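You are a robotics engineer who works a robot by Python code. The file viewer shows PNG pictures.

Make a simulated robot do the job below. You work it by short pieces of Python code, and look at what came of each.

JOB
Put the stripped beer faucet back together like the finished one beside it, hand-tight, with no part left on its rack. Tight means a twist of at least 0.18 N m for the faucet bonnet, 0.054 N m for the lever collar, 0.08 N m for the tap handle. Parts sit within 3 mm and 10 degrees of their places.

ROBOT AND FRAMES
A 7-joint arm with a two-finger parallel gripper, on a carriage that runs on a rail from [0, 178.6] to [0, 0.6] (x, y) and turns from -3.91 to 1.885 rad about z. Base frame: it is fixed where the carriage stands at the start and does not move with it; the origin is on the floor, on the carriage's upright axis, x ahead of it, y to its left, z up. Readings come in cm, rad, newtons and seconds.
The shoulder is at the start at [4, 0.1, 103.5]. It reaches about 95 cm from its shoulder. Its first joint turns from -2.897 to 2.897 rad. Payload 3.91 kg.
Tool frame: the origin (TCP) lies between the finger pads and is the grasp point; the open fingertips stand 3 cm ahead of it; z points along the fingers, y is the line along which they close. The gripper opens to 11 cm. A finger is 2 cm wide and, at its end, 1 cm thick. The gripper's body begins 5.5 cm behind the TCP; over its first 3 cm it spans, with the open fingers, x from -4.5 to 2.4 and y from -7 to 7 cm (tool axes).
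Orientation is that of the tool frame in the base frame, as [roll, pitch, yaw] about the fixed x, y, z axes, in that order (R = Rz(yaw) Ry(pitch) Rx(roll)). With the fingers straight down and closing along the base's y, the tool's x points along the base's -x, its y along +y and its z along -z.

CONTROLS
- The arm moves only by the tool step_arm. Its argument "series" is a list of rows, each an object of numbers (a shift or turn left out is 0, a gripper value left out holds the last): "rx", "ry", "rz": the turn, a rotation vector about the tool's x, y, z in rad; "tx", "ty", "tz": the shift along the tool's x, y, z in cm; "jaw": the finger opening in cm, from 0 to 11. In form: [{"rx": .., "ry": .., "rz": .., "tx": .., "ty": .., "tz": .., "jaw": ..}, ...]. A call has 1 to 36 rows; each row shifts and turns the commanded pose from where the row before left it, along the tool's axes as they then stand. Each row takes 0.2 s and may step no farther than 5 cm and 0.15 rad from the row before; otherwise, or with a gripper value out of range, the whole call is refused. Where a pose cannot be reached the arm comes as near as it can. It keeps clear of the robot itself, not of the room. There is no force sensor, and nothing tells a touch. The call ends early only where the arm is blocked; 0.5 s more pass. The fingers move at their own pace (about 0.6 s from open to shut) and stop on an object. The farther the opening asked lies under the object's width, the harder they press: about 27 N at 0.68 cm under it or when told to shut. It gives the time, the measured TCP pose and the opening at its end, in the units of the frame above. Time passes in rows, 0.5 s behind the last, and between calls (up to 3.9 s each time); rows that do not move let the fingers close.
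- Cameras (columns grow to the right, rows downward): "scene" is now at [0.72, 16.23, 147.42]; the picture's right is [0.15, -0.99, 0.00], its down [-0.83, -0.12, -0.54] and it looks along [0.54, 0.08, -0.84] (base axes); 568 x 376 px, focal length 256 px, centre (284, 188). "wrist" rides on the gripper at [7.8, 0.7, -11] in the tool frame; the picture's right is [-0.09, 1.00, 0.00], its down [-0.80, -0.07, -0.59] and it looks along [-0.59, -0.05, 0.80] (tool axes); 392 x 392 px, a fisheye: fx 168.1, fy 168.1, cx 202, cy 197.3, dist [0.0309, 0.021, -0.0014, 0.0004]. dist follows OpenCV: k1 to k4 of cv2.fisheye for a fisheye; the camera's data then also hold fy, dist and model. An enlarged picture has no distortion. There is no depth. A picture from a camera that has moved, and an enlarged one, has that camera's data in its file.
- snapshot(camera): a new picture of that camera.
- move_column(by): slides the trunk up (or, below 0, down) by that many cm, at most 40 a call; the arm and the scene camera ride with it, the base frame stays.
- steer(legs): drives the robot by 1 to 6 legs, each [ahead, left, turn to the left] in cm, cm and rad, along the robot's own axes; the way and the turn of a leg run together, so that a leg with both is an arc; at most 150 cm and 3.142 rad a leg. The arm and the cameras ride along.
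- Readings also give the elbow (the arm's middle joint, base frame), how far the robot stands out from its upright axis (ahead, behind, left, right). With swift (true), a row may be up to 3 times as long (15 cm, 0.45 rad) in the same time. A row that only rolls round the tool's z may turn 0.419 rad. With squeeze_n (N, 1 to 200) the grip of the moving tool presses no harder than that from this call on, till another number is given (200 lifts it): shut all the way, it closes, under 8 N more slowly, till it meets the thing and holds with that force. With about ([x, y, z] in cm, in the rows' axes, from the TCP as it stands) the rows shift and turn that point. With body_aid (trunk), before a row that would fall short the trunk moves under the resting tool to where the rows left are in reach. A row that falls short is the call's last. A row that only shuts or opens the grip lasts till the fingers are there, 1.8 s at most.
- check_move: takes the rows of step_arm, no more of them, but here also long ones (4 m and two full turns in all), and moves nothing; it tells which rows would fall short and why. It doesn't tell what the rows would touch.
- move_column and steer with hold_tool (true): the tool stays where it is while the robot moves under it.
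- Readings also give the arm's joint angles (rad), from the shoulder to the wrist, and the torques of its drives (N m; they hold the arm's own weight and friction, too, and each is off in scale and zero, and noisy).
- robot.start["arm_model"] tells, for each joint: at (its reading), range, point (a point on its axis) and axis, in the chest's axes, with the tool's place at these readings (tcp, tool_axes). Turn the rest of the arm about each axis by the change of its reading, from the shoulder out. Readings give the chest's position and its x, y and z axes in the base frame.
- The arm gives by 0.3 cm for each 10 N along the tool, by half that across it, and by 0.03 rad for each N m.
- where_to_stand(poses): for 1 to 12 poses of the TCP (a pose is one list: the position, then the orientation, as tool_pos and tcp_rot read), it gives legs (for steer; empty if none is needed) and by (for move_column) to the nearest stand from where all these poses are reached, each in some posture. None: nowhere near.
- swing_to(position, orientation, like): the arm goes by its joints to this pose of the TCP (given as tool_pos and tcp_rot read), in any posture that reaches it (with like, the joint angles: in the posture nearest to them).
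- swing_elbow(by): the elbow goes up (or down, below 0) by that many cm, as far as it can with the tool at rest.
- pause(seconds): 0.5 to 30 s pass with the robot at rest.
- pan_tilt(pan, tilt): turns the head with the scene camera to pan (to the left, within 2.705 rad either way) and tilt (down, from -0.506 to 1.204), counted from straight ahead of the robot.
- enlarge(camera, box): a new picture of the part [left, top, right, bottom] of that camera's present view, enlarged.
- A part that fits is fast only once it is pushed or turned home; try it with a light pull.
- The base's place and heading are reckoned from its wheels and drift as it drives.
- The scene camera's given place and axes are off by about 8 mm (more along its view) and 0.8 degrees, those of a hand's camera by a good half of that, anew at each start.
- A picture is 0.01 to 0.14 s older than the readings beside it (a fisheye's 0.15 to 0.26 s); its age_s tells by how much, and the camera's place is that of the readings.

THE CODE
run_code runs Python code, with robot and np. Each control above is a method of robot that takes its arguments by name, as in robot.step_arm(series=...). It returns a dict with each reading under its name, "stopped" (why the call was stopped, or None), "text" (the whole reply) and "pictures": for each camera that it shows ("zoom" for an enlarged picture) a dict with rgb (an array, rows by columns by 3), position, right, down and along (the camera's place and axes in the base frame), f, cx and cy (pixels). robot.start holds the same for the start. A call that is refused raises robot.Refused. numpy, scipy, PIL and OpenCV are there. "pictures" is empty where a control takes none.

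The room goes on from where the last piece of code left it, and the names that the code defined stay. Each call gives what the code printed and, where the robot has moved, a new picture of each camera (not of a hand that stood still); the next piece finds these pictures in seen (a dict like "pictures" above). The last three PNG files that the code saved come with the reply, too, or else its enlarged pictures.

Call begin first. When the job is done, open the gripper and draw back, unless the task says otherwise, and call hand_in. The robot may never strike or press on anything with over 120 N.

Request:
begin()

```text
The code runs in /workdir/runs/start0.
t: 0.0
tool_pos: [37.49, -26.19, 116.63]
tcp_rot: [3.141, 0.001, -3.14]
finger_gap: 11.0
joint angles: [0.049, 0.094, -0.663, 1.71, 0.059, 1.358, -0.724]
joint torques: [0.65, -10.21, 1.24, -8.94, 0.02, 0.1, 0.03]
elbow: [10.46, -2.46, 141.09]
trunk travel left (down, up): [-48.0, 11.0]
robot x, y, heading: [-0.01, -0.0, 0.004]
stands out: [43.0, 20.9, 199.4, 33.3]
chest position: [-0.05, 0.11, 103.55]
chest axes: [[1.0, 0.0, 0.0], [0.0, 1.0, 0.0], [0.0, 0.0, 1.0]]
head pan, tilt: [0.147, 0.998]
at 0 s; pictures: scene, wrist
```

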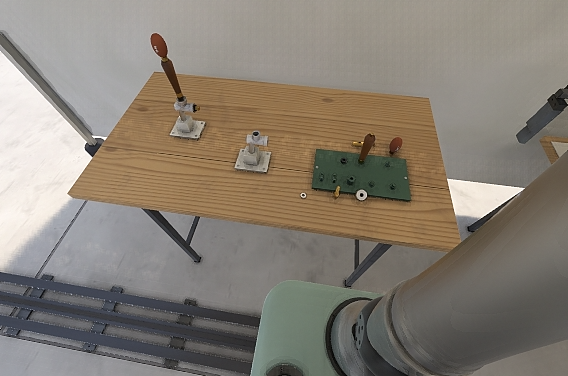

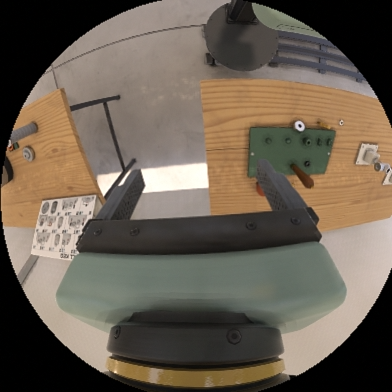

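```python
print(robot.start.keys())
for k,v in robot.start.items():
    if k not in ('pictures','text'): print(k,v)
for c,p in robot.start['pictures'].items():
    print(c,{k:v for k,v in p.items() if k!='rgb'})
from PIL import Image
def save(p,name):
    Image.fromarray(p['rgb']).save(name)
Z={}
for n,b in [('rack',[295,120,425,215]),('strip',[220,115,290,185]),('fin',[130,25,230,145])]:
    r=robot.enlarge(camera='scene',box=b)
    Z[n]=r['pictures']['zoom']
    print(r['text'], Z[n]['rgb'].shape)
    save(Z[n],n+'.png')
```

```text
dict_keys(['stopped', 'text', 't', 'tool_pos', 'tcp_rot', 'finger_gap', 'joint angles', 'joint torques', 'elbow', 'trunk travel left (down, up)', 'robot x, y, heading', 'stands out', 'chest position', 'chest axes', 'head pan, tilt', 'pictures', 'arm_model'])
stopped None
t 0.0
tool_pos [37.49, -26.19, 116.63]
tcp_rot [3.141, 0.001, -3.14]
finger_gap 11.0
joint angles [0.049, 0.094, -0.663, 1.71, 0.059, 1.358, -0.724]
joint torques [0.65, -10.21, 1.24, -8.94, 0.02, 0.1, 0.03]
elbow [10.46, -2.46, 141.09]
trunk travel left (down, up) [-48.0, 11.0]
robot x, y, heading [-0.01, -0.0, 0.004]
stands out [43.0, 20.9, 199.4, 33.3]
chest position [-0.05, 0.11, 103.55]
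chest axes [[1.0, 0.0, 0.0], [0.0, 1.0, 0.0], [0.0, 0.0, 1.0]]
head pan, tilt [0.147, 0.998]
arm_model {'at': [0.04904, 0.0946, -0.6641, 1.71025, 0.05952, 1.35717, -0.72344], 'range': [[-2.86234, 2.86234], [-1.46608, 2.05949], [-2.56563, 2.56563], [0.03491, 2.56563], [-2.86234, 2.86234], [-2.00713, 2.00713], [-3.00197, 3.00197]], 'point': [[4.0, 0.0, -16.0], [4.0, 0.0, 0.0], [5.08, -0.05, 11.35], [10.43, -2.65, 37.55], [19.62, -10.46, 38.79], [37.55, -26.3, 33.6], [37.55, -26.3, 26.6]], 'axis': [[0.0, 0.0, -1.0], [0.049, 0.9988, 0.0], [0.0944, -0.0046, 0.9955], [0.6514, 0.7565, -0.0583], [0.7324, -0.647, -0.2121], [0.662, 0.7495, -0.0001], [-0.0001, 0.0, -1.0]], 'slides': [False, False, False, False, False, False, False], 'tcp': [37.55, -26.3, 13.1], 'tool_axes': [[-1.0, 0.0, 0.0001], [0.0, 1.0, 0.0], [-0.0001, 0.0, -1.0]]}
scene {'position': array([  0.72,  16.23, 147.42]), 'right': array([ 0.1469, -0.9891,  0.    ]), 'down': array([-0.8314, -0.1235, -0.5418]), 'along': array([ 0.5359,  0.0796, -0.8405]), 'f': 255.6, 'cx': 284.0, 'cy': 188.0, 'age_s': 0.084}
wrist {'position': array([ 29.77, -25.53, 127.71]), 'right': array([8.740e-02, 9.962e-01, 6.000e-04]), 'down': array([ 0.8014, -0.0707,  0.594 ]), 'along': array([ 0.5918, -0.0514, -0.8045]), 'f': 168.1, 'cx': 202.0, 'cy': 197.3, 'fy': 168.1, 'dist': array([ 0.0309,  0.021 , -0.0014,  0.0004]), 'model': 'fisheye', 'age_s': 0.214}
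3.96 times; it has an f, cx and cy of its own (376, 568, 3)
5.37 times; it has an f, cx and cy of its own (376, 568, 3)
3.13 times; it has an f, cx and cy of its own (376, 568, 3)
at 0 s; pictures: rack.png, strip.png, fin.png
```

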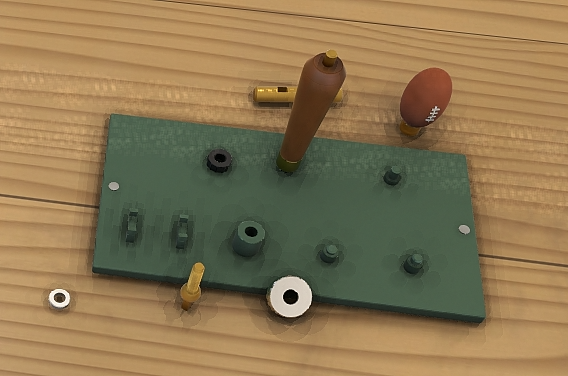

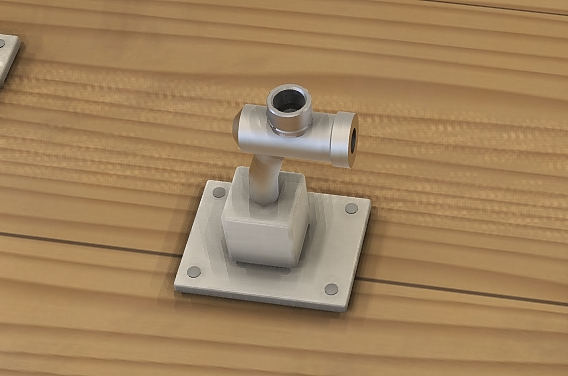

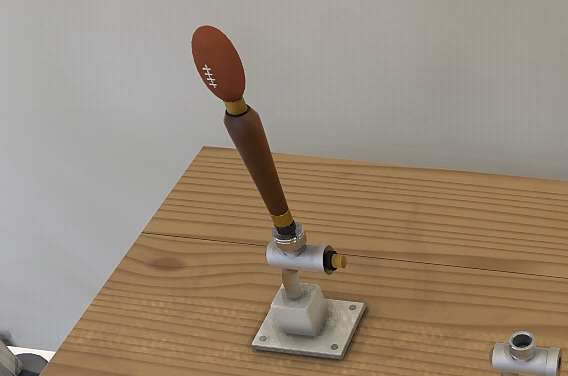

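```python
def zoom(cam,b,name=None):
    r=robot.enlarge(camera=cam,box=b)
    p=r['pictures']['zoom']
    if name: save(p,name+'.png')
    return p
zoom('scene',[292,165,382,215],'a')
zoom('scene',[340,125,410,171],'b')
zoom('wrist',[25,185,115,270],'c')
```

```text
at 0 s; pictures: a.png, b.png, c.png
```

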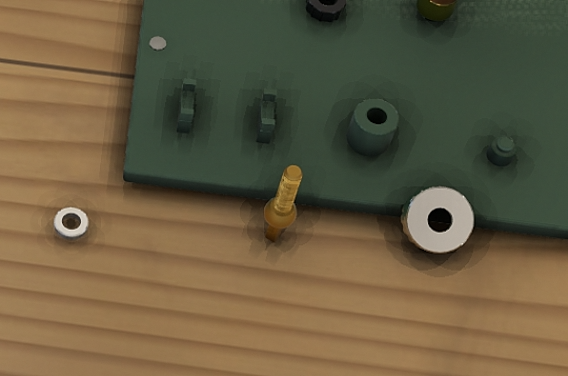

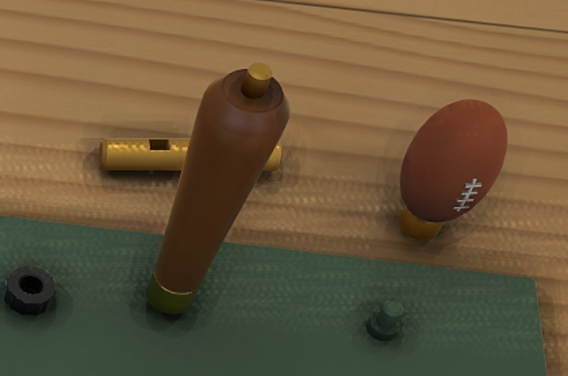

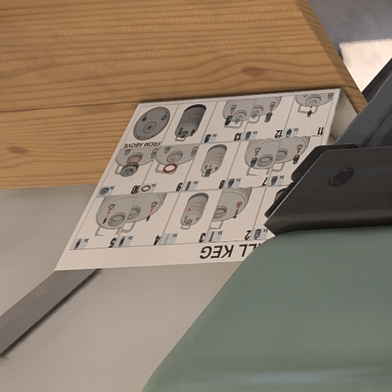

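```python
import cv2, time
from scipy.spatial.transform import Rotation as Rot
from scipy.optimize import least_squares
np.set_printoptions(precision=3,suppress=True,linewidth=160)
def ray(p,u,v):
    if p.get('model')=='fisheye':
        x=(u-p['cx'])/p['f']; y=(v-p['cy'])/p['fy']; td=np.hypot(x,y); k=p['dist']; th=td
        for _ in range(20):
            th=td/(1+k[0]*th**2+k[1]*th**4+k[2]*th**6+k[3]*th**8)
        d=np.array([x/td*np.sin(th),y/td*np.sin(th),np.cos(th)])
    else:
        d=np.array([(u-p['cx'])/p['f'],(v-p['cy'])/p['f'],1.])
    w=d[0]*p['right']+d[1]*p['down']+d[2]*p['along']
    return np.array(p['position'],float),w/np.linalg.norm(w)
def proj(p,X):
    d=np.asarray(X,float)-p['position']; x,y,z=d@p['right'],d@p['down'],d@p['along']
    if p.get('model')=='fisheye':
        r=np.hypot(x,y); th=np.arctan2(r,z); k=p['dist']; td=th*(1+k[0]*th**2+k[1]*th**4+k[2]*th**6+k[3]*th**8)
        return np.stack([p['cx']+p['f']*td*x/r,p['cy']+p['fy']*td*y/r],-1)
    return np.stack([p['cx']+p['f']*x/z,p['cy']+p['f']*y/z],-1)
def tri(rays):
    A=np.zeros((3,3));b=np.zeros(3)
    for o,d in rays:
        M=np.eye(3)-np.outer(d,d);A+=M;b+=M@o
    X=np.linalg.solve(A,b)
    return X,[round(float(np.linalg.norm(np.cross(X-o,d))),3) for o,d in rays]
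def onz(p,u,v,z):
    o,d=ray(p,u,v); return o+d*(z-o[2])/d[2]
S=robot.start['pictures']['scene'];W=robot.start['pictures']['wrist']
zw=zoom('wrist',[240,105,350,215],'c')
print({k:v for k,v in zw.items() if k!='rgb'})
print({k:v for k,v in Z['rack'].items() if k!='rgb'})
print(tri([ray(S,303,195),ray(W,341,122.5)]))
print(tri([ray(S,362,195),ray(W,299.5,126.5)]))
print(tri([ray(S,256,134),ray(W,378,167)]))
```

```text
{'position': array([ 29.77, -25.53, 127.71]), 'right': array([0.087, 0.996, 0.001]), 'down': array([ 0.801, -0.071,  0.594]), 'along': array([ 0.592, -0.051, -0.804]), 'f': 370.2, 'cx': -85.5, 'cy': 319.2, 'age_s': 0.214}
{'position': array([  0.72,  16.23, 147.42]), 'right': array([ 0.147, -0.989,  0.   ]), 'down': array([-0.831, -0.123, -0.542]), 'along': array([ 0.536,  0.08 , -0.841]), 'f': 1011.6, 'cx': -16.8, 'cy': 269.1, 'age_s': 0.084}
(array([38.193, 16.113, 84.721]), [0.862, 0.862])
(array([39.862, -0.057, 86.355]), [0.634, 0.634])
(array([49.934, 31.349, 93.435]), [1.852, 1.852])
at 0 s; pictures: c.png
```

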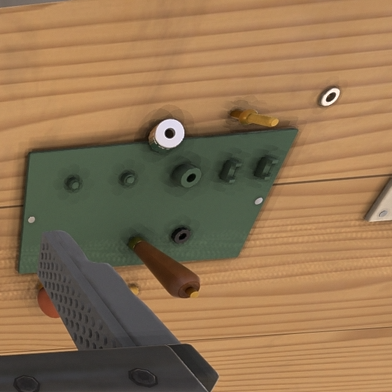

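```python
def Rm(rpy): return Rot.from_euler('xyz',rpy).as_matrix()
def rpy(R): return Rot.from_matrix(R).as_euler('xyz')
RD=np.array([[-1,0,0],[0,1,0],[0,0,-1.]])
def Rz(a): return Rot.from_rotvec([0,0,a]).as_matrix()
def Ry(a): return Rot.from_rotvec([0,a,0]).as_matrix()
def Rx(a): return Rot.from_rotvec([a,0,0]).as_matrix()
class St: pass
st=St(); st.last=robot.start
st.p=np.array(robot.start['tool_pos']); st.R=Rm(robot.start['tcp_rot'])
def mp(): return np.array(st.last['tool_pos'])
def mR(): return Rm(st.last['tcp_rot'])
def mkrows(p0,R0,p1,R1,step=3.0,astep=0.12,jaw=None,nmin=1):
    rv=Rot.from_matrix(R0.T@R1).as_rotvec()
    n=int(max(nmin,np.ceil(np.linalg.norm(p1-p0)/step-1e-6),np.ceil(np.linalg.norm(rv)/astep-1e-6)))
    rows=[];R=R0.copy();dR=Rot.from_rotvec(rv/n).as_matrix()
    for i in range(n):
        t=R.T@(p1-p0)/n
        row=dict(tx=float(t[0]),ty=float(t[1]),tz=float(t[2]),rx=float(rv[0]/n),ry=float(rv[1]/n),rz=float(rv[2]/n))
        if jaw is not None: row['jaw']=float(jaw)
        rows.append(row);R=R@dR
    return rows
def show(r=None):
    r=r or st.last
    e=np.array(r['tool_pos'])-st.p; ea=Rot.from_matrix(Rm(r['tcp_rot'])@st.R.T).as_rotvec()
    print('t',r['t'],'pos',r['tool_pos'],'err',e,'aerr',ea,'gap',r['finger_gap'],'q',r['joint angles'],'stop',r['stopped'])
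def goto(p=None,R=None,jaw=None,step=3.0,astep=0.12,nmin=1,quiet=False,**kw):
    p=st.p.copy() if p is None else np.array(p,float); R=st.R.copy() if R is None else R
    rows=mkrows(st.p,st.R,p,R,step,astep,jaw,nmin)
    for i in range(0,len(rows),36):
        r=robot.step_arm(series=rows[i:i+36],**kw); st.last=r
        if r['stopped']:
            print('STOPPED',r['text']); st.p=mp(); st.R=mR(); return r
    st.p=p;st.R=R
    if not quiet: show(r)
    return r
print(robot.check_move(series=mkrows(st.p,st.R,np.array([42,0,114.]),RD))['text'])
r=goto([42,0,114],RD)
print(r['text'])
```

```text
every row is in reach
t 2.3 pos [41.88, -0.12, 114.09] err [-0.12 -0.12  0.09] aerr [-0.002 -0.001  0.002] gap 11.0 q [-0.284, -0.037, -0.281, 1.906, -0.012, 1.271, 0.009] stop None
t: 2.3
tool_pos: [41.88, -0.12, 114.09]
tcp_rot: [-3.14, 0.001, -3.14]
finger_gap: 11.0
joint angles: [-0.284, -0.037, -0.281, 1.906, -0.012, 1.271, 0.009]
joint torques: [0.86, -9.38, 1.93, -8.53, 0.11, 0.01, -0.01]
elbow: [6.55, -0.13, 141.65]
joints allow a turn about the tool's z of: [2.967, -2.967]
trunk travel left (down, up): [-48.0, 11.0]
robot x, y, heading: [-0.01, -0.0, 0.004]
stands out: [46.4, 20.9, 199.4, 20.9]
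chest position: [-0.06, 0.09, 103.55]
chest axes: [[1.0, 0.0, 0.0001], [0.0, 1.0, 0.0001], [-0.0001, -0.0001, 1.0]]
head pan, tilt: [0.147, 0.998]
at 2 s; pictures: scene, wrist
```

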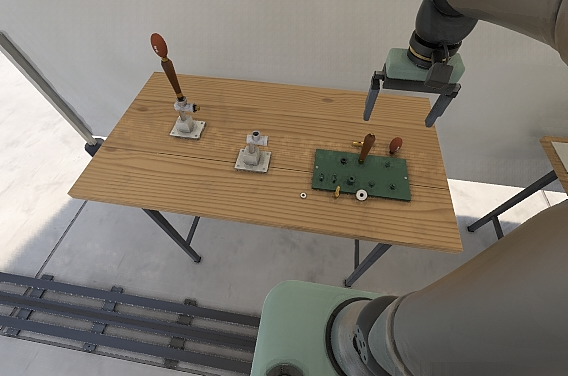

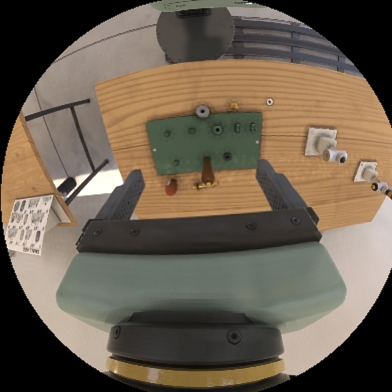

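```python
t0=time.time()
a=zoom('wrist',[140,85,280,225],'a')
b=zoom('wrist',[160,135,230,205],'b')
c=zoom('wrist',[295,115,365,185],'c')
print(time.time()-t0, a['f'],b['f'],c['f'])
```

```text
1.8091201782226562 382.8 887.6 448.6
at 2 s; pictures: a.png, b.png, c.png
```

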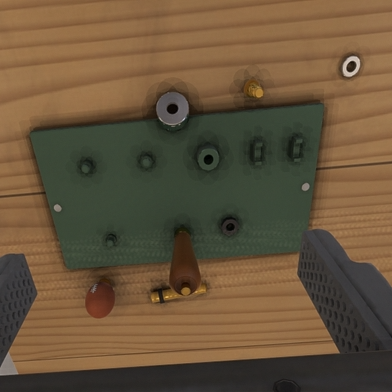

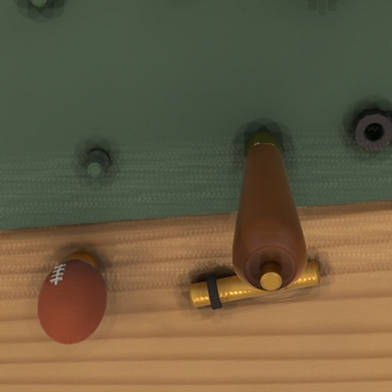

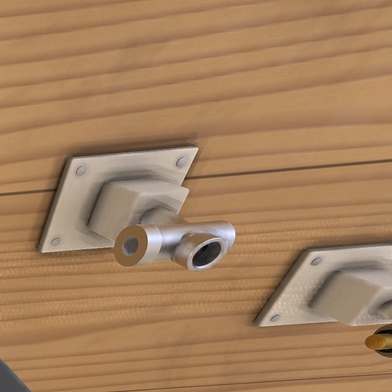

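```python
import pickle
CAL=[]
def tiles(boxes):
    return [zoom('wrist',b) for b in boxes]
def grab(tag,boxes=None):
    r=robot.snapshot(camera='wrist')
    d=dict(tag=tag,p=mp(),R=mR(),pc=st.p.copy(),Rc=st.R.copy(),full=r['pictures']['wrist'],z=tiles(boxes or [[110,50,210,150],[200,50,300,150],[110,120,210,220],[200,120,300,220]]))
    CAL.append(d); return d
d=grab('0')
print(d['full']['position'],d['p'],d['R'].T@(d['full']['position']-d['p']), d['R'].T@np.stack([d['full'][k] for k in('right','down','along')],1))
poses=[([42,14,108],Rz(0)@RD),([46,16,108],Rz(0.8)@RD),([44,16,108],Rz(-0.8)@RD),([44,18,108],Rz(-1.5)@RD),([46,10,108],Rz(1.5)@RD)]
for i,(p,R) in enumerate(poses):
    goto(p,R)
    d=grab(str(i+1))
    print(d['R'].T@(d['full']['position']-d['p']), (d['R'].T@np.stack([d['full'][k] for k in('right','down','along')],1)).ravel())
Image.fromarray(np.vstack([np.hstack([d['full']['rgb'] for d in CAL[:3]]),np.hstack([d['full']['rgb'] for d in CAL[3:6]])])).save('a.png')
```

```text
[ 34.07   0.59 125.07] [ 41.88  -0.12 114.09] [  7.798   0.705 -10.989] [[-0.09  -0.802 -0.59 ]
 [ 0.996 -0.073 -0.053]
 [-0.    -0.593  0.805]]
t 4.0 pos [41.97, 13.81, 107.84] err [-0.03 -0.19 -0.16] aerr [-0.002 -0.001  0.002] gap 11.0 q [-0.443, 0.075, -0.099, 1.96, 0.007, 1.107, 0.34] stop None
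[  7.888   0.765 -11.099] [-0.09  -0.802 -0.59   0.996 -0.072 -0.054  0.    -0.593  0.805]
t 5.9 pos [46.02, 15.98, 108.06] err [ 0.02 -0.02  0.06] aerr [-0.003  0.005  0.002] gap 11.0 q [-0.387, 0.188, -0.028, 1.817, 0.005, 1.141, -0.443] stop None
[  7.819   0.751 -10.932] [-0.087 -0.8   -0.594  0.996 -0.07  -0.053  0.001 -0.596  0.803]
t 9.1 pos [44.29, 16.01, 107.94] err [ 0.29  0.01 -0.06] aerr [ 0.     0.001 -0.001] gap 11.0 q [-0.513, 0.143, -0.154, 1.876, 0.026, 1.124, 1.15] stop None
[  7.84    0.483 -11.002] [-0.088 -0.802 -0.591  0.996 -0.069 -0.053  0.002 -0.593  0.805]
t 10.8 pos [43.96, 17.9, 108.0] err [-0.04 -0.1   0.  ] aerr [ 0.001  0.003 -0.007] gap 11.0 q [-0.588, 0.162, -0.19, 1.85, 0.035, 1.136, 1.892] stop None
[  7.907   0.599 -11.034] [-0.087 -0.8   -0.593  0.996 -0.069 -0.053  0.002 -0.596  0.803]
t 16.3 pos [46.02, 10.02, 108.01] err [0.02 0.02 0.01] aerr [-0.001  0.006  0.004] gap 11.0 q [-0.297, 0.147, -0.073, 1.869, 0.014, 1.131, -1.288] stop None
[  7.854   0.586 -11.059] [-0.087 -0.8   -0.593  0.996 -0.07  -0.053  0.001 -0.595  0.803]
at 16 s; pictures: scene, wrist, a.png
```

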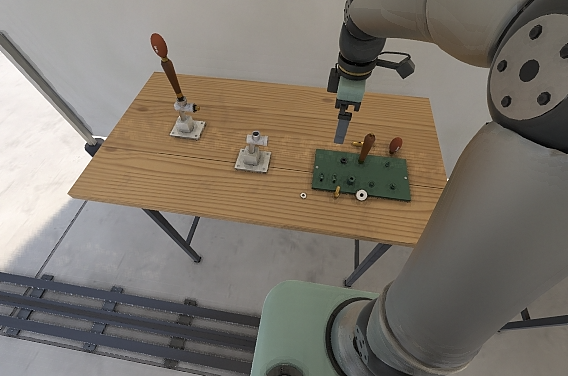

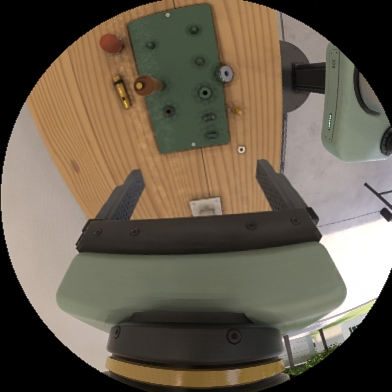

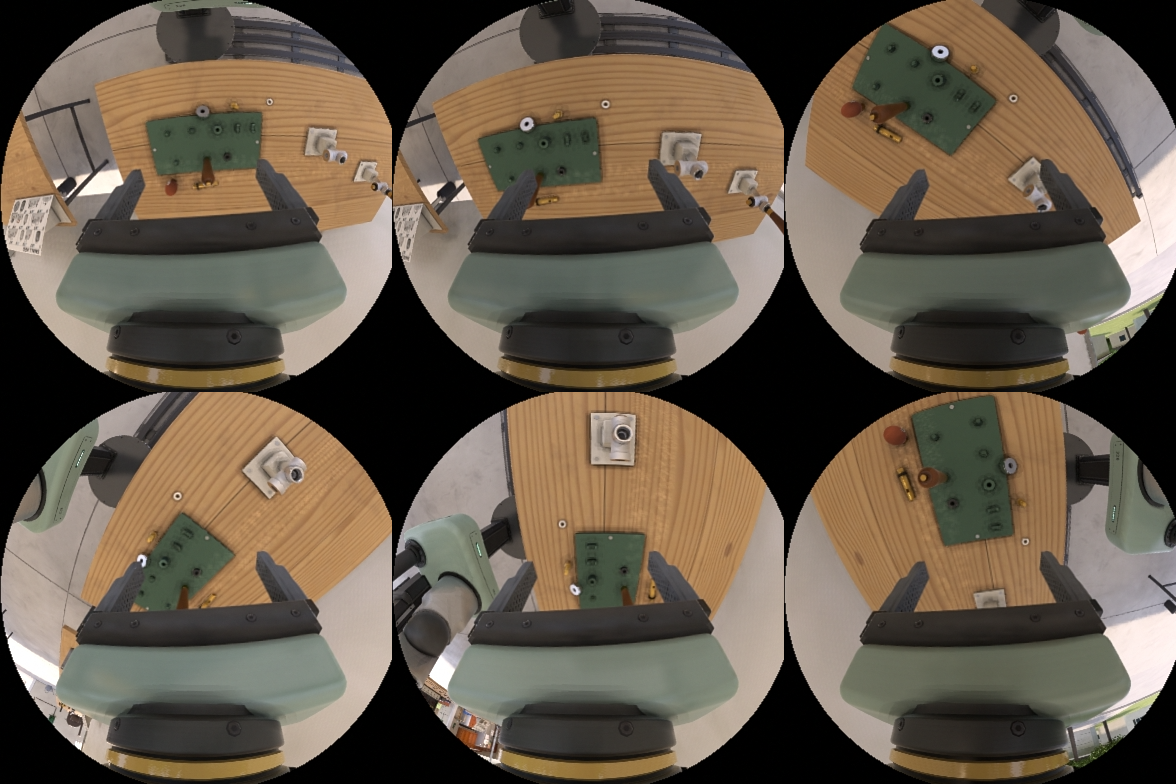

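```python
r=robot.snapshot(camera='wrist'); print(r['text']); print(r.keys())
def rel(r):
    p=r['pictures']['wrist']; R=Rm(r['tcp_rot']); return R.T@(p['position']-np.array(r['tool_pos']))
print(st.last['tool_pos'],st.last['pictures'].keys())
if 'wrist' in st.last['pictures']: print(st.last['pictures']['wrist']['position'])
print(r['pictures']['wrist']['position'], seen['wrist']['position'])
for i in range(3):
    r=robot.pause(seconds=1); print(r['tool_pos'],r['tcp_rot'],r['joint angles'],robot.snapshot(camera='wrist')['pictures']['wrist']['position'])
```

```text
taken
dict_keys(['stopped', 'text', 'taken', 'pictures'])
[46.02, 10.02, 108.01] dict_keys([])
[ 44.97   2.23 119.08] [ 44.97   2.23 119.08]
[46.02, 10.02, 108.01] [3.136, 0.0, -1.64] [-0.297, 0.147, -0.075, 1.869, 0.014, 1.131, -1.285] [ 44.81   2.31 119.08]
[46.02, 10.02, 108.01] [3.136, 0.0, -1.64] [-0.297, 0.147, -0.075, 1.869, 0.014, 1.131, -1.285] [ 44.81   2.31 119.08]
[46.02, 10.02, 108.01] [3.136, 0.0, -1.64] [-0.297, 0.147, -0.075, 1.869, 0.014, 1.131, -1.285] [ 44.81   2.31 119.08]
at 19 s; pictures: scene, wrist
```

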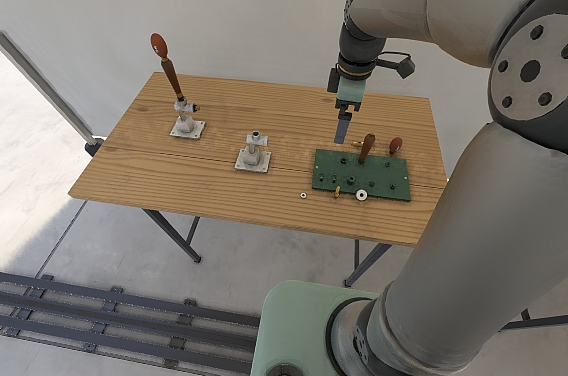

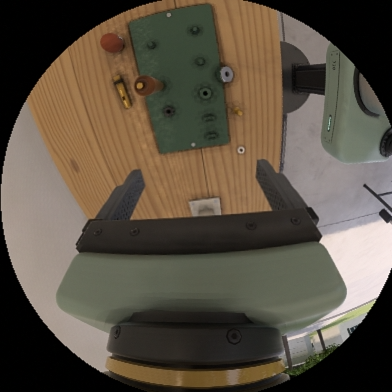

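```python
Image.fromarray(np.vstack([np.hstack([z['rgb'] for z in CAL[i]['z']]) for i in (1,4,5)])).save('a.png')
pts={'washer':[(269.5,101.5),(605.5-392,104),(1013-784,98.5),(177.5,495.5-392),(562-392,524-392),(1025-784,541-392)],
 'scr1':[(257.5,141.5),(594.5-392,153.5),(972-784,127),(209.5,532-392),(610.5-392,538-392),(977.5-784,537-392)]}
for k,v in pts.items():
    print(k,tri([ray(CAL[i]['full'],*v[i]) for i in range(6)]))
```

```text
washer (array([37.413, 16.592, 82.785]), [0.257, 0.044, 0.561, 0.359, 0.727, 0.541])
scr1 (array([47.784, 13.812, 83.496]), [0.102, 0.466, 0.115, 0.951, 0.611, 0.705])
at 19 s; pictures: a.png
```

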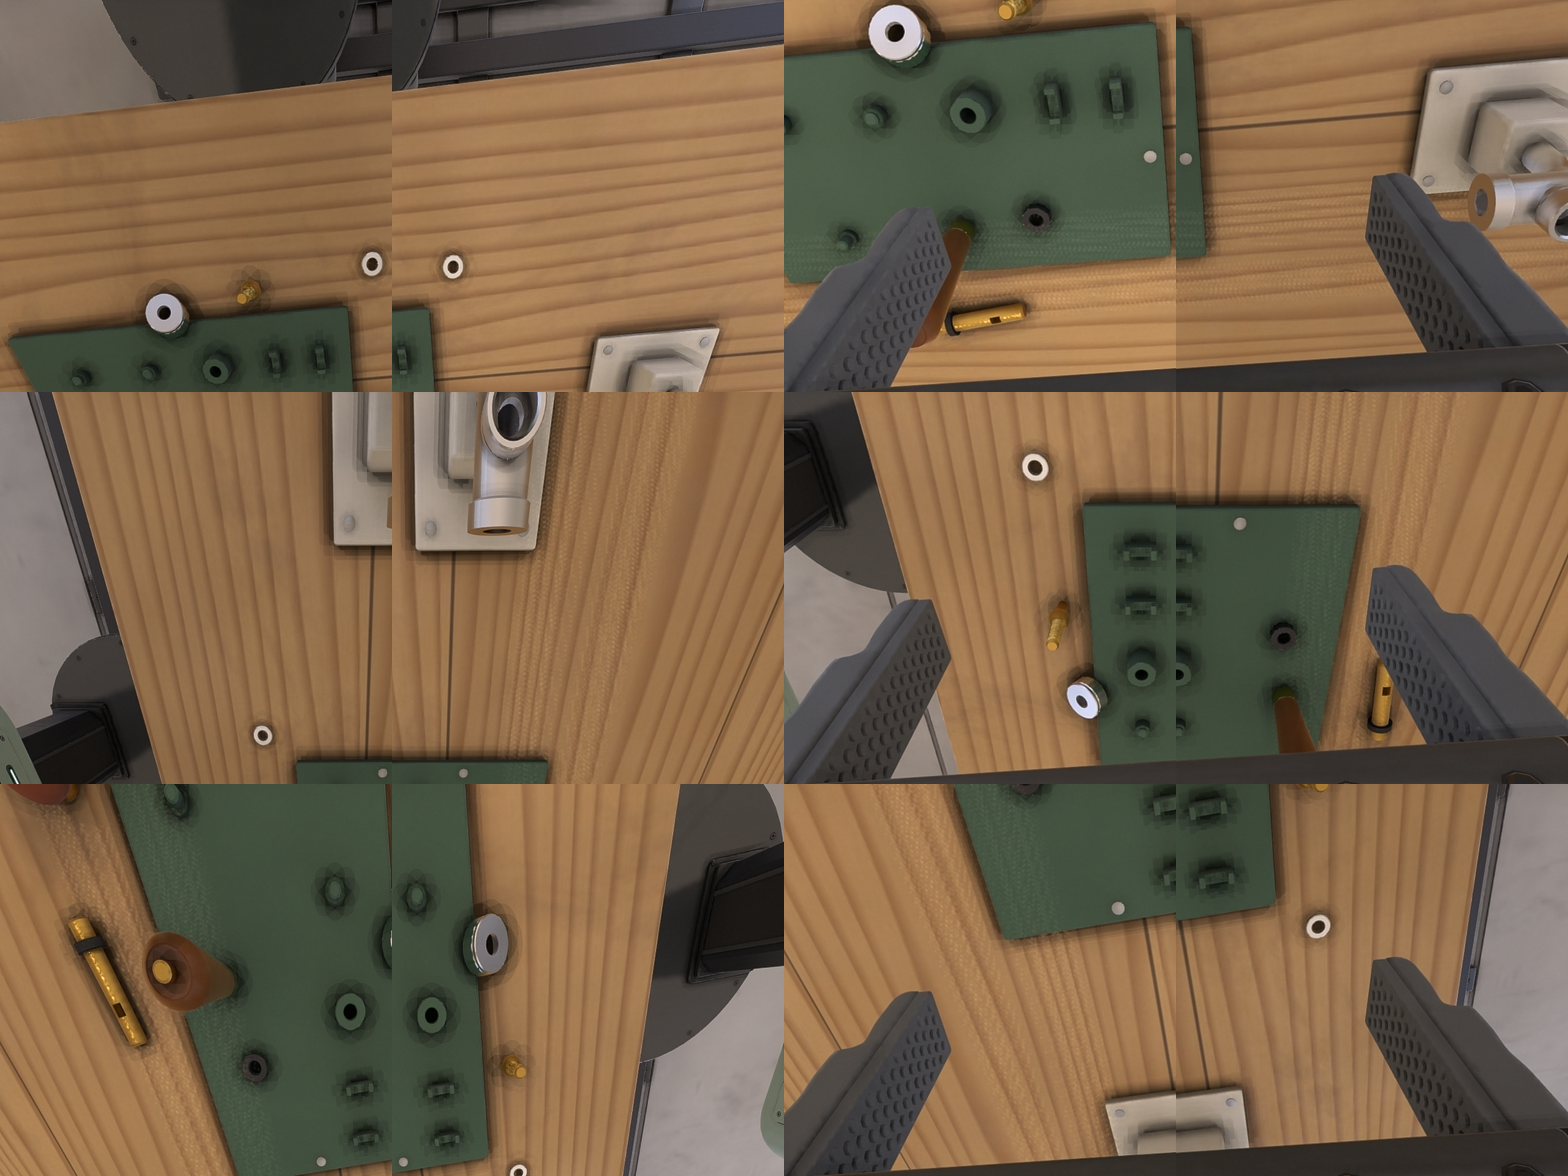

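```python
# nominal hand-eye
c0=np.array([7.83,0.66,-11.02]); C0=Rot.from_matrix(np.array([[-0.088,-0.801,-0.592],[0.996,-0.071,-0.053],[0.001,-0.595,0.804]])).as_matrix()
def camdir(p,u,v):
    o,d=ray(p,u,v); return np.array([d@p['right'],d@p['down'],d@p['along']])
def setcam(p,pos,Rc):
    q=dict(p); q['position']=pos; q['right']=Rc[:,0]; q['down']=Rc[:,1]; q['along']=Rc[:,2]; return q
he=St(); he.c=c0.copy(); he.C=C0.copy()
def campose(tp,tR): return tp+tR@he.c, tR@he.C
obs=[] # (view, name, camdir)
def addz(vi,ti,name,u,v): obs.append((vi,name,camdir(CAL[vi]['z'][ti],u,v)))
for k,v in pts.items():
    for i in range(6): obs.append((i,k,camdir(CAL[i]['full'],*v[i])))
for i,uv in enumerate([(202.5,111),(527.5-392,124),(940-784,51.5),None,(575-392,591-392),(1010-784,466-392)]):
    if uv: obs.append((i,'bonnet',camdir(CAL[i]['full'],*uv)))
for i,uv in [(0,(154.5,149.5)),(1,(490.5-392,165.5)),(2,(864.5-784,47.5)),(5,(951.5-784,406.5-392))]:
    obs.append((i,'scr2',camdir(CAL[i]['full'],*uv)))
for i,uv in [(0,(342,158)),(1,(698-392,172)),(3,(297,474-392)),(4,(623-392,434-392))]:
    obs.append((i,'neck',camdir(CAL[i]['full'],*uv)))
def bundle(views,obs,L0,sp=0.08,sa=0.003,so=0.004,fit_he=True):
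    names=sorted(set(o[1] for o in obs)); vs=sorted(set(o[0] for o in obs)); ni={n:i for i,n in enumerate(names)}; vi={v:i for i,v in enumerate(vs)}
    x0=np.concatenate([np.zeros(6),np.zeros(6*len(vs)),np.concatenate([L0[n] for n in names])])
    ov=np.array([vi[o[0]] for o in obs]); on=np.array([ni[o[1]] for o in obs]); od=np.array([o[2] for o in obs]); od/=np.linalg.norm(od,axis=1)[:,None]
    P=np.array([views[v]['pm'] for v in vs]); RR=np.array([views[v]['Rm'] for v in vs])
    def unpack(x):
        c=he.c+x[:3]; C=Rot.from_rotvec(x[3:6]).as_matrix()@he.C
        d=x[6:6+6*len(vs)].reshape(-1,6); L=x[6+6*len(vs):].reshape(-1,3)
        tp=P+d[:,:3]; tR=Rot.from_rotvec(d[:,3:]).as_matrix()@RR
        return c,C,d,L,tp,tR
    def res(x):
        c,C,d,L,tp,tR=unpack(x)
        cp=tp+tR@c; cR=tR@C
        v=np.einsum('nji,nj->ni',cR[ov],L[on]-cp[ov]); v/=np.linalg.norm(v,axis=1)[:,None]
        w=1 if fit_he else 1e4
        return np.concatenate([((v-od)/so).ravel(),(d[:,:3]/sp).ravel(),(d[:,3:]/sa).ravel(),x[:3]/0.8*w,x[3:6]/0.02*w])
    s=least_squares(res,x0,loss='soft_l1',f_scale=2.0)
    c,C,d,L,tp,tR=unpack(s.x)
    e=np.linalg.norm(res(s.x)[:3*len(obs)].reshape(-1,3),axis=1)*so
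    cov=np.linalg.inv(s.jac.T@s.jac)
    return dict(c=c,C=C,d=dict(zip(vs,d)),L=dict(zip(names,L)),tp=dict(zip(vs,tp)),tR=dict(zip(vs,tR)),e=e,sd=np.sqrt(np.diag(cov))[:6])
def meanpose(d):
    d['pm']=0.5*(d['p']+d['pc']); d['Rm']=d['R']
for d in CAL: meanpose(d)
L0=dict(washer=[37.4,16.6,82.8],scr1=[47.8,13.8,83.5],scr2=[47.8,-11,83.5],bonnet=[40,0,85],neck=[50,31,93])
B=bundle(CAL,obs,L0)
print(B['c'],Rot.from_matrix(B['C']@C0.T).as_rotvec(),B['sd']); print(B['L']); print(B['e']*168)
```

```text
[  7.72    0.313 -10.948] [-0.019 -0.013 -0.01 ] [0.362 0.312 0.8   0.008 0.009 0.01 ]
{'bonnet': array([39.8  ,  0.685, 85.987]), 'neck': array([47.681, 31.462, 96.374]), 'scr1': array([47.868, 14.012, 85.236]), 'scr2': array([ 48.045, -12.268,  85.048]), 'washer': array([37.881, 16.64 , 84.411])}
[0.403 0.217 0.748 0.438 0.867 0.692 0.643 1.59  1.959 3.826 1.415 0.44  0.376 1.196 1.078 1.333 0.081 0.425 1.25  6.336 0.869 0.959 0.88  0.604 0.418]
at 19 s; pictures: none, as the robot has not moved
```

```python
from scipy.ndimage import map_coordinates, gaussian_filter
from PIL import ImageDraw
he.c=B['c'].copy(); he.c[2]=-11.0; he.C=Rot.from_rotvec(0.5*Rot.from_matrix(B['C']@C0.T).as_rotvec()).as_matrix()@C0
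FULL={k:v for k,v in CAL[0]['full'].items() if k!='rgb'}
def curpose(): return 0.5*(mp()+st.p), mR()
def zoom_at(X,cam=None,size=66):
    """6x zoom round world point X, with corrected camera"""
    cp,cR=cam if cam is not None else campose(*curpose())
    u,v=proj(setcam(FULL,cp,cR),X)
    h=size/2; u=min(max(u,h),392-h); v=min(max(v,h),392-h)
    z=zoom('wrist',[int(u-h),int(v-h),int(u-h)+size,int(v-h)+size])
    return setcam(z,cp,cR)
def samp(p,X,sig=0):
    uv=proj(p,X); im=p['rgb'].astype(float)
    if sig: im=gaussian_filter(im,(sig,sig,0))
    return np.stack([map_coordinates(im[...,c],[uv[...,1]-PIX,uv[...,0]-PIX],order=1,mode='constant') for c in range(3)],-1)
PIX=0.5
EX,EY,EZ=np.eye(3)
def ortho(p,c,half=2,n=300,a=-EY,b=-EX):
    g=(np.arange(n)+0.5)/n*2*half-half
    X=np.asarray(c,float)+g[None,:,None]*a+g[:,None,None]*b
    return samp(p,X).clip(0,255).astype(np.uint8)
L=B['L']
zs={k:zoom_at(L[k]) for k in ['washer','scr1','scr2','bonnet']}
Image.fromarray(np.vstack([np.hstack([z['rgb'] for z in zs.values()]),np.hstack([ortho(zs[k],L[k],2.5,392) for k in zs])])).save('a.png')
print([(z['f'],z['cx'],z['cy']) for z in zs.values()])
```

```text
[(851.4, -33.0, 464.3), (884.9, 237.0, 488.5), (181.9, 390.0, 390.0), (546.2, 76.3, 708.8)]
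at 19 s; pictures: a.png
```

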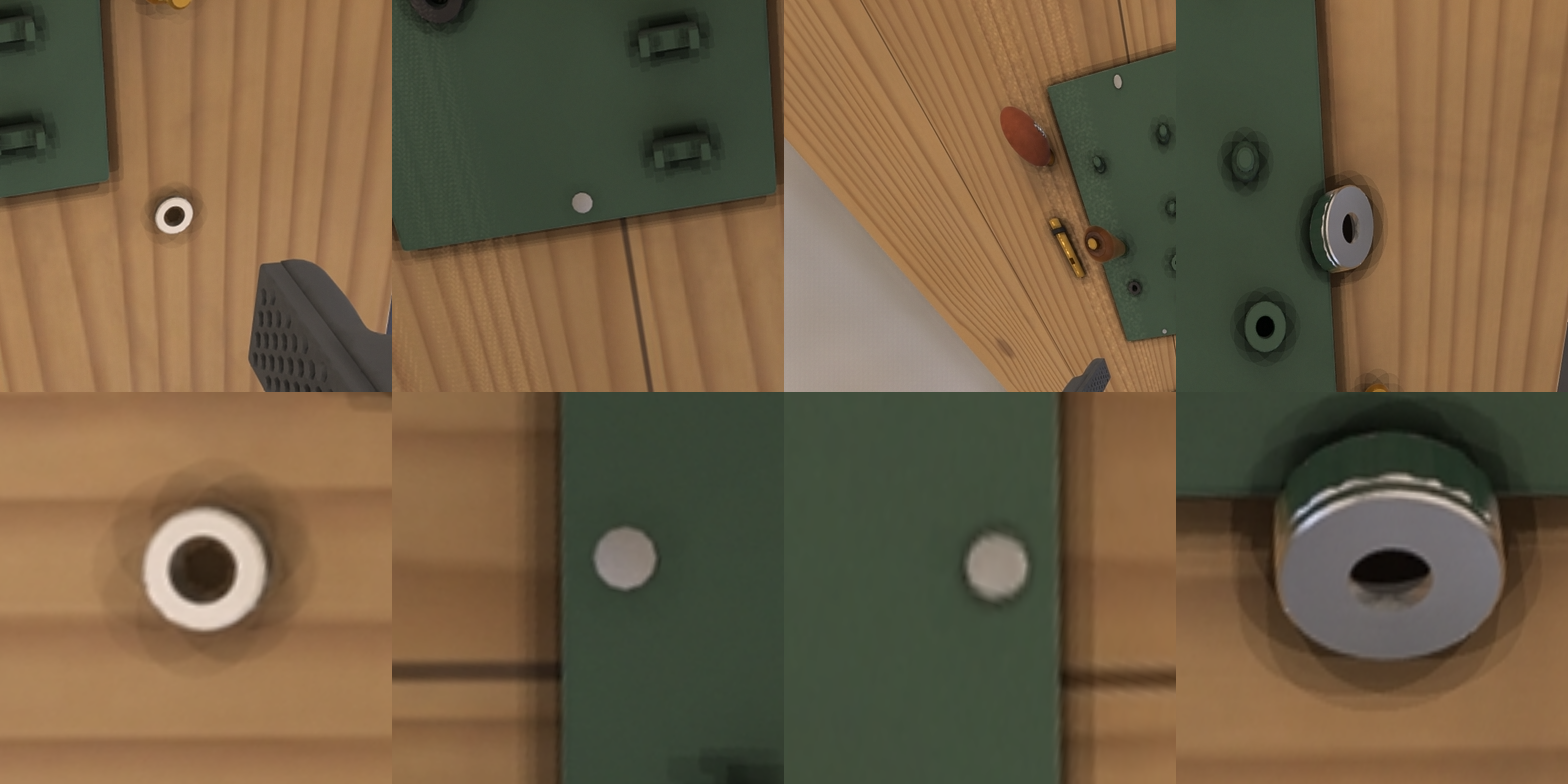

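```python
def fitcircle(p,c,r,search=0.35,pol=0,a=EX,b=EY,rfree=True,mask=None,ch=None):
    """circle in plane through c spanned by a,b. pol=+1: brighter outside; -1: brighter inside"""
    c=np.array(c,float); ang=np.linspace(0,2*np.pi,72,endpoint=False)
    if mask is not None: ang=ang[mask(ang)]
    U=np.cos(ang)[:,None]*a+np.sin(ang)[:,None]*b
    # coarse search
    res=0.02; n=int((r+search+0.2)*2/res); half=n*res/2
    g=(np.arange(n)+0.5)*res-half
    im=samp(p,c+g[None,:,None]*a+g[:,None,None]*b); im=gaussian_filter(im,(1.5,1.5,0))
    gray=im.mean(-1) if ch is None else im@np.array(ch)
    gy,gx=np.gradient(gray)
    o=np.arange(-search,search+1e-6,0.02); ox,oy=np.meshgrid(o,o)
    px=(ox[...,None]+r*np.cos(ang)+half)/res-0.5; py=(oy[...,None]+r*np.sin(ang)+half)/res-0.5
    gr=map_coordinates(gx,[py,px],order=1)*np.cos(ang)+map_coordinates(gy,[py,px],order=1)*np.sin(ang)
    gr=gr*pol if pol else abs(gr)
    sc=(np.sign(gr)*np.sqrt(abs(gr))).mean(-1); i=np.unravel_index(sc.argmax(),sc.shape)
    cc=np.array([ox[i],oy[i]]); rr=r
    for w in (0.08,0.05):
        s=np.arange(-w,w+1e-6,0.004)
        px=(cc[0]+(rr+s[None])*np.cos(ang)[:,None]+half)/res-0.5; py=(cc[1]+(rr+s[None])*np.sin(ang)[:,None]+half)/res-0.5
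        gr=map_coordinates(gx,[py,px],order=3)*np.cos(ang)[:,None]+map_coordinates(gy,[py,px],order=3)*np.sin(ang)[:,None]
        gr=gr*pol if pol else abs(gr)
        k=gr.argmax(1); wt=gr.max(1).clip(0); wt=np.minimum(wt/ (np.median(wt)+1e-9),1)
        E=cc+(rr+s[k])[:,None]*np.stack([np.cos(ang),np.sin(ang)],1)
        f=lambda x:(np.linalg.norm(E-x[:2],axis=1)-(x[2] if rfree else r))*wt
        so=least_squares(f,[*cc,rr],loss='cauchy',f_scale=0.01); cc=so.x[:2]; rr=so.x[2] if rfree else r
    return c+cc[0]*a+cc[1]*b, rr, float(np.median(abs(f(so.x)))), float(sc.max())
for k,r in [('washer',0.79),('scr1',0.4),('scr2',0.4)]:
    print(k,fitcircle(zs[k],L[k],r,pol=-1))
goto([46,20,110],RD)
goto([52,31.5,106],RD)
z1=zoom_at(L['neck']); z2=zoom_at(L['neck']-[0,0,10],size=100); z3=zoom_at([47.5,56,97],size=66)
Image.fromarray(np.hstack([z1['rgb'],z2['rgb'],z3['rgb'],ortho(z2,[47.5,31,85],7,392)])).save('a.png')
```

```text
washer (array([38.115, 16.528, 84.411]), np.float64(0.7702455620645925), 0.0023021576984592063, 4.360896834889124)
scr1 (array([48.248, 13.538, 85.236]), np.float64(0.38599776276001607), 0.0018750398508047968, 1.2151238879942694)
scr2 (array([ 48.325, -12.487,  85.048]), np.float64(0.3861646944037782), 0.005408231025864475, 3.539125362826415)
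t 22.2 pos [46.07, 20.18, 109.85] err [ 0.07  0.18 -0.15] aerr [-0.005  0.005 -0.006] gap 11.0 q [-0.543, 0.215, -0.117, 1.726, 0.024, 1.208, 0.424] stop None
t 23.7 pos [51.96, 31.6, 105.93] err [-0.04  0.1  -0.07] aerr [-0.006  0.004 -0.001] gap 11.0 q [-0.625, 0.524, -0.066, 1.379, 0.035, 1.248, 0.557] stop None
at 24 s; pictures: scene, wrist, a.png
```

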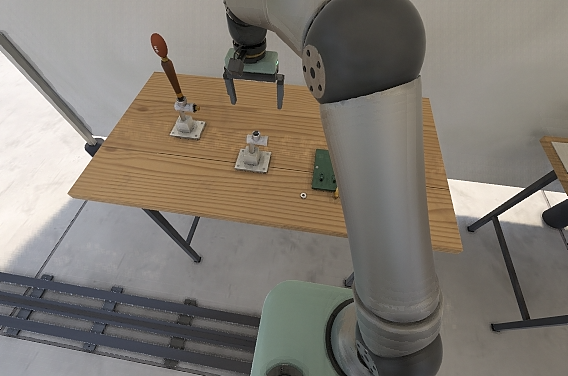

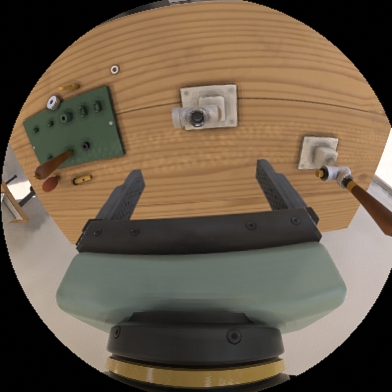

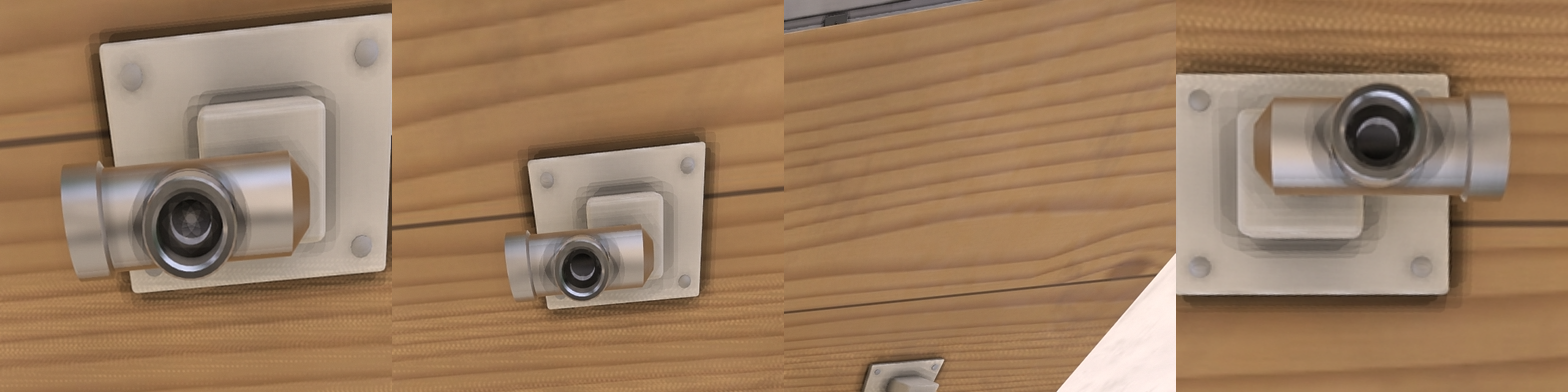

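```python
LM={'washer':([38.0,16.6,84.4],0.77,-1),'scr1':([48.1,13.7,85.2],0.386,-1),'scr2':([48.2,-12.4,85.1],0.386,-1),
 'b1':([50.93,37.18,85],0.386,1),'b2':([44.96,37.18,85],0.386,1),'b3':([44.96,29.25,85],0.386,1),'b4':([50.93,29.25,85],0.386,1)}
Lw={k:np.array(v[0],float) for k,v in LM.items()}
gm=np.zeros((392,392),np.uint8)
cv2.fillPoly(gm,[np.array([(0,392),(0,300),(50,290),(70,235),(95,205),(125,165),(150,165),(150,195),(140,212),(262,207),(250,180),(253,153),(275,155),(325,205),(330,245),(352,290),(392,290),(392,392)])],1)
def visible(X,cam,maxang=1.0):
    u,v=proj(setcam(FULL,*cam),X)
    d=X-cam[0]; ang=np.arccos(d@cam[1][:,2]/np.linalg.norm(d))
    return 8<u<384 and 8<v<384 and ang<maxang and not gm[int(v),int(u)]
V=[];OBS=[]
def sheet(ims,name='a.png',w=8):
    h=ims[0].shape[0]; ims=list(ims)
    w=min(w,len(ims))
    while len(ims)%w: ims.append(np.zeros_like(ims[0]))
    Image.fromarray(np.vstack([np.hstack(ims[i:i+w]) for i in range(0,len(ims),w)])).save(name)
def observe(names=None,search=0.5,maxang=0.95):
    d=dict(p=mp(),R=mR(),pc=st.p.copy(),Rc=st.R.copy(),q=st.last['joint angles'],z={}); meanpose(d)
    cam=campose(d['pm'],d['Rm']); vi=len(V); V.append(d); ims=[]
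    for k in names or LM:
        if not visible(Lw[k],cam,maxang): continue
        z=zoom_at(Lw[k],cam); d['z'][k]=z
        c,r,e,sc=fitcircle(z,Lw[k],LM[k][1],search,LM[k][2])
        ok=abs(r/LM[k][1]-1)<0.09 and e<0.012 and sc>0.35
        im=ortho(z,c,1.2,160).copy(); cv2.circle(im,(80,80),int(r/1.2*80),(0,255,0) if ok else (255,0,0),1); cv2.putText(im,f'{vi} {k}',(2,12),0,0.45,(255,255,0),1); ims.append(im)
        if ok: OBS.append((vi,k,cam[1].T@(c-cam[0])))
    return ims
ims=observe()
poses=[([50,22,106],RD),([46,20,104],Rz(-0.8)@RD),([48,22,106],Rz(-1.57)@RD),([48,14,106],Rz(-1.57)@Ry(0.35)@RD),([52,18,105],Ry(0.4)@RD),([44,22,106],Ry(-0.3)@RD),([48,22,106],Rz(0.7)@RD),([48,26,106],Rz(1.57)@RD)]
for p,R in poses:
    goto(p,R); st.last=robot.pause(seconds=0.6); ims+=observe()
sheet(ims,w=10)
```

```text
t 25.0 pos [49.85, 22.09, 105.85] err [-0.15  0.09 -0.15] aerr [ 0.     0.002 -0.003] gap 11.0 q [-0.517, 0.351, -0.093, 1.649, 0.035, 1.145, 0.417] stop None
t 27.4 pos [46.03, 20.12, 103.9] err [ 0.03  0.12 -0.1 ] aerr [0.003 0.    0.   ] gap 11.0 q [-0.623, 0.269, -0.213, 1.834, 0.066, 1.044, 1.183] stop None
t 29.7 pos [47.9, 22.12, 105.82] err [-0.1   0.12 -0.18] aerr [0.001 0.001 0.001] gap 11.0 q [-0.761, 0.325, -0.372, 1.712, 0.131, 1.129, 1.92] stop None
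t 31.4 pos [48.04, 13.84, 106.12] err [ 0.04 -0.16  0.12] aerr [ 0.002 -0.005  0.005] gap 11.0 q [-0.475, 0.216, -0.37, 1.887, 0.494, 1.063, 1.433] stop None
t 35.2 pos [52.02, 17.93, 104.85] err [ 0.02 -0.07 -0.15] aerr [ 0.002 -0.001  0.005] gap 11.0 q [-0.374, 0.579, -0.101, 1.365, 0.162, 1.588, 0.244] stop None
t 37.4 pos [44.24, 22.0, 105.94] err [ 0.24  0.   -0.06] aerr [ 0.003 -0.    -0.002] gap 11.0 q [-0.668, 0.106, -0.105, 2.009, -0.206, 0.782, 0.695] stop None
t 39.9 pos [47.97, 22.04, 105.92] err [-0.03  0.04 -0.08] aerr [0.003 0.002 0.002] gap 11.0 q [-0.511, 0.307, -0.061, 1.712, 0.023, 1.122, -0.257] stop None
t 42.5 pos [47.98, 25.97, 106.03] err [-0.02 -0.03  0.03] aerr [-0.002  0.003 -0.   ] gap 11.0 q [-0.447, 0.356, 0.11, 1.639, -0.04, 1.152, -1.004] stop None
at 43 s; pictures: scene, wrist, a.png
```

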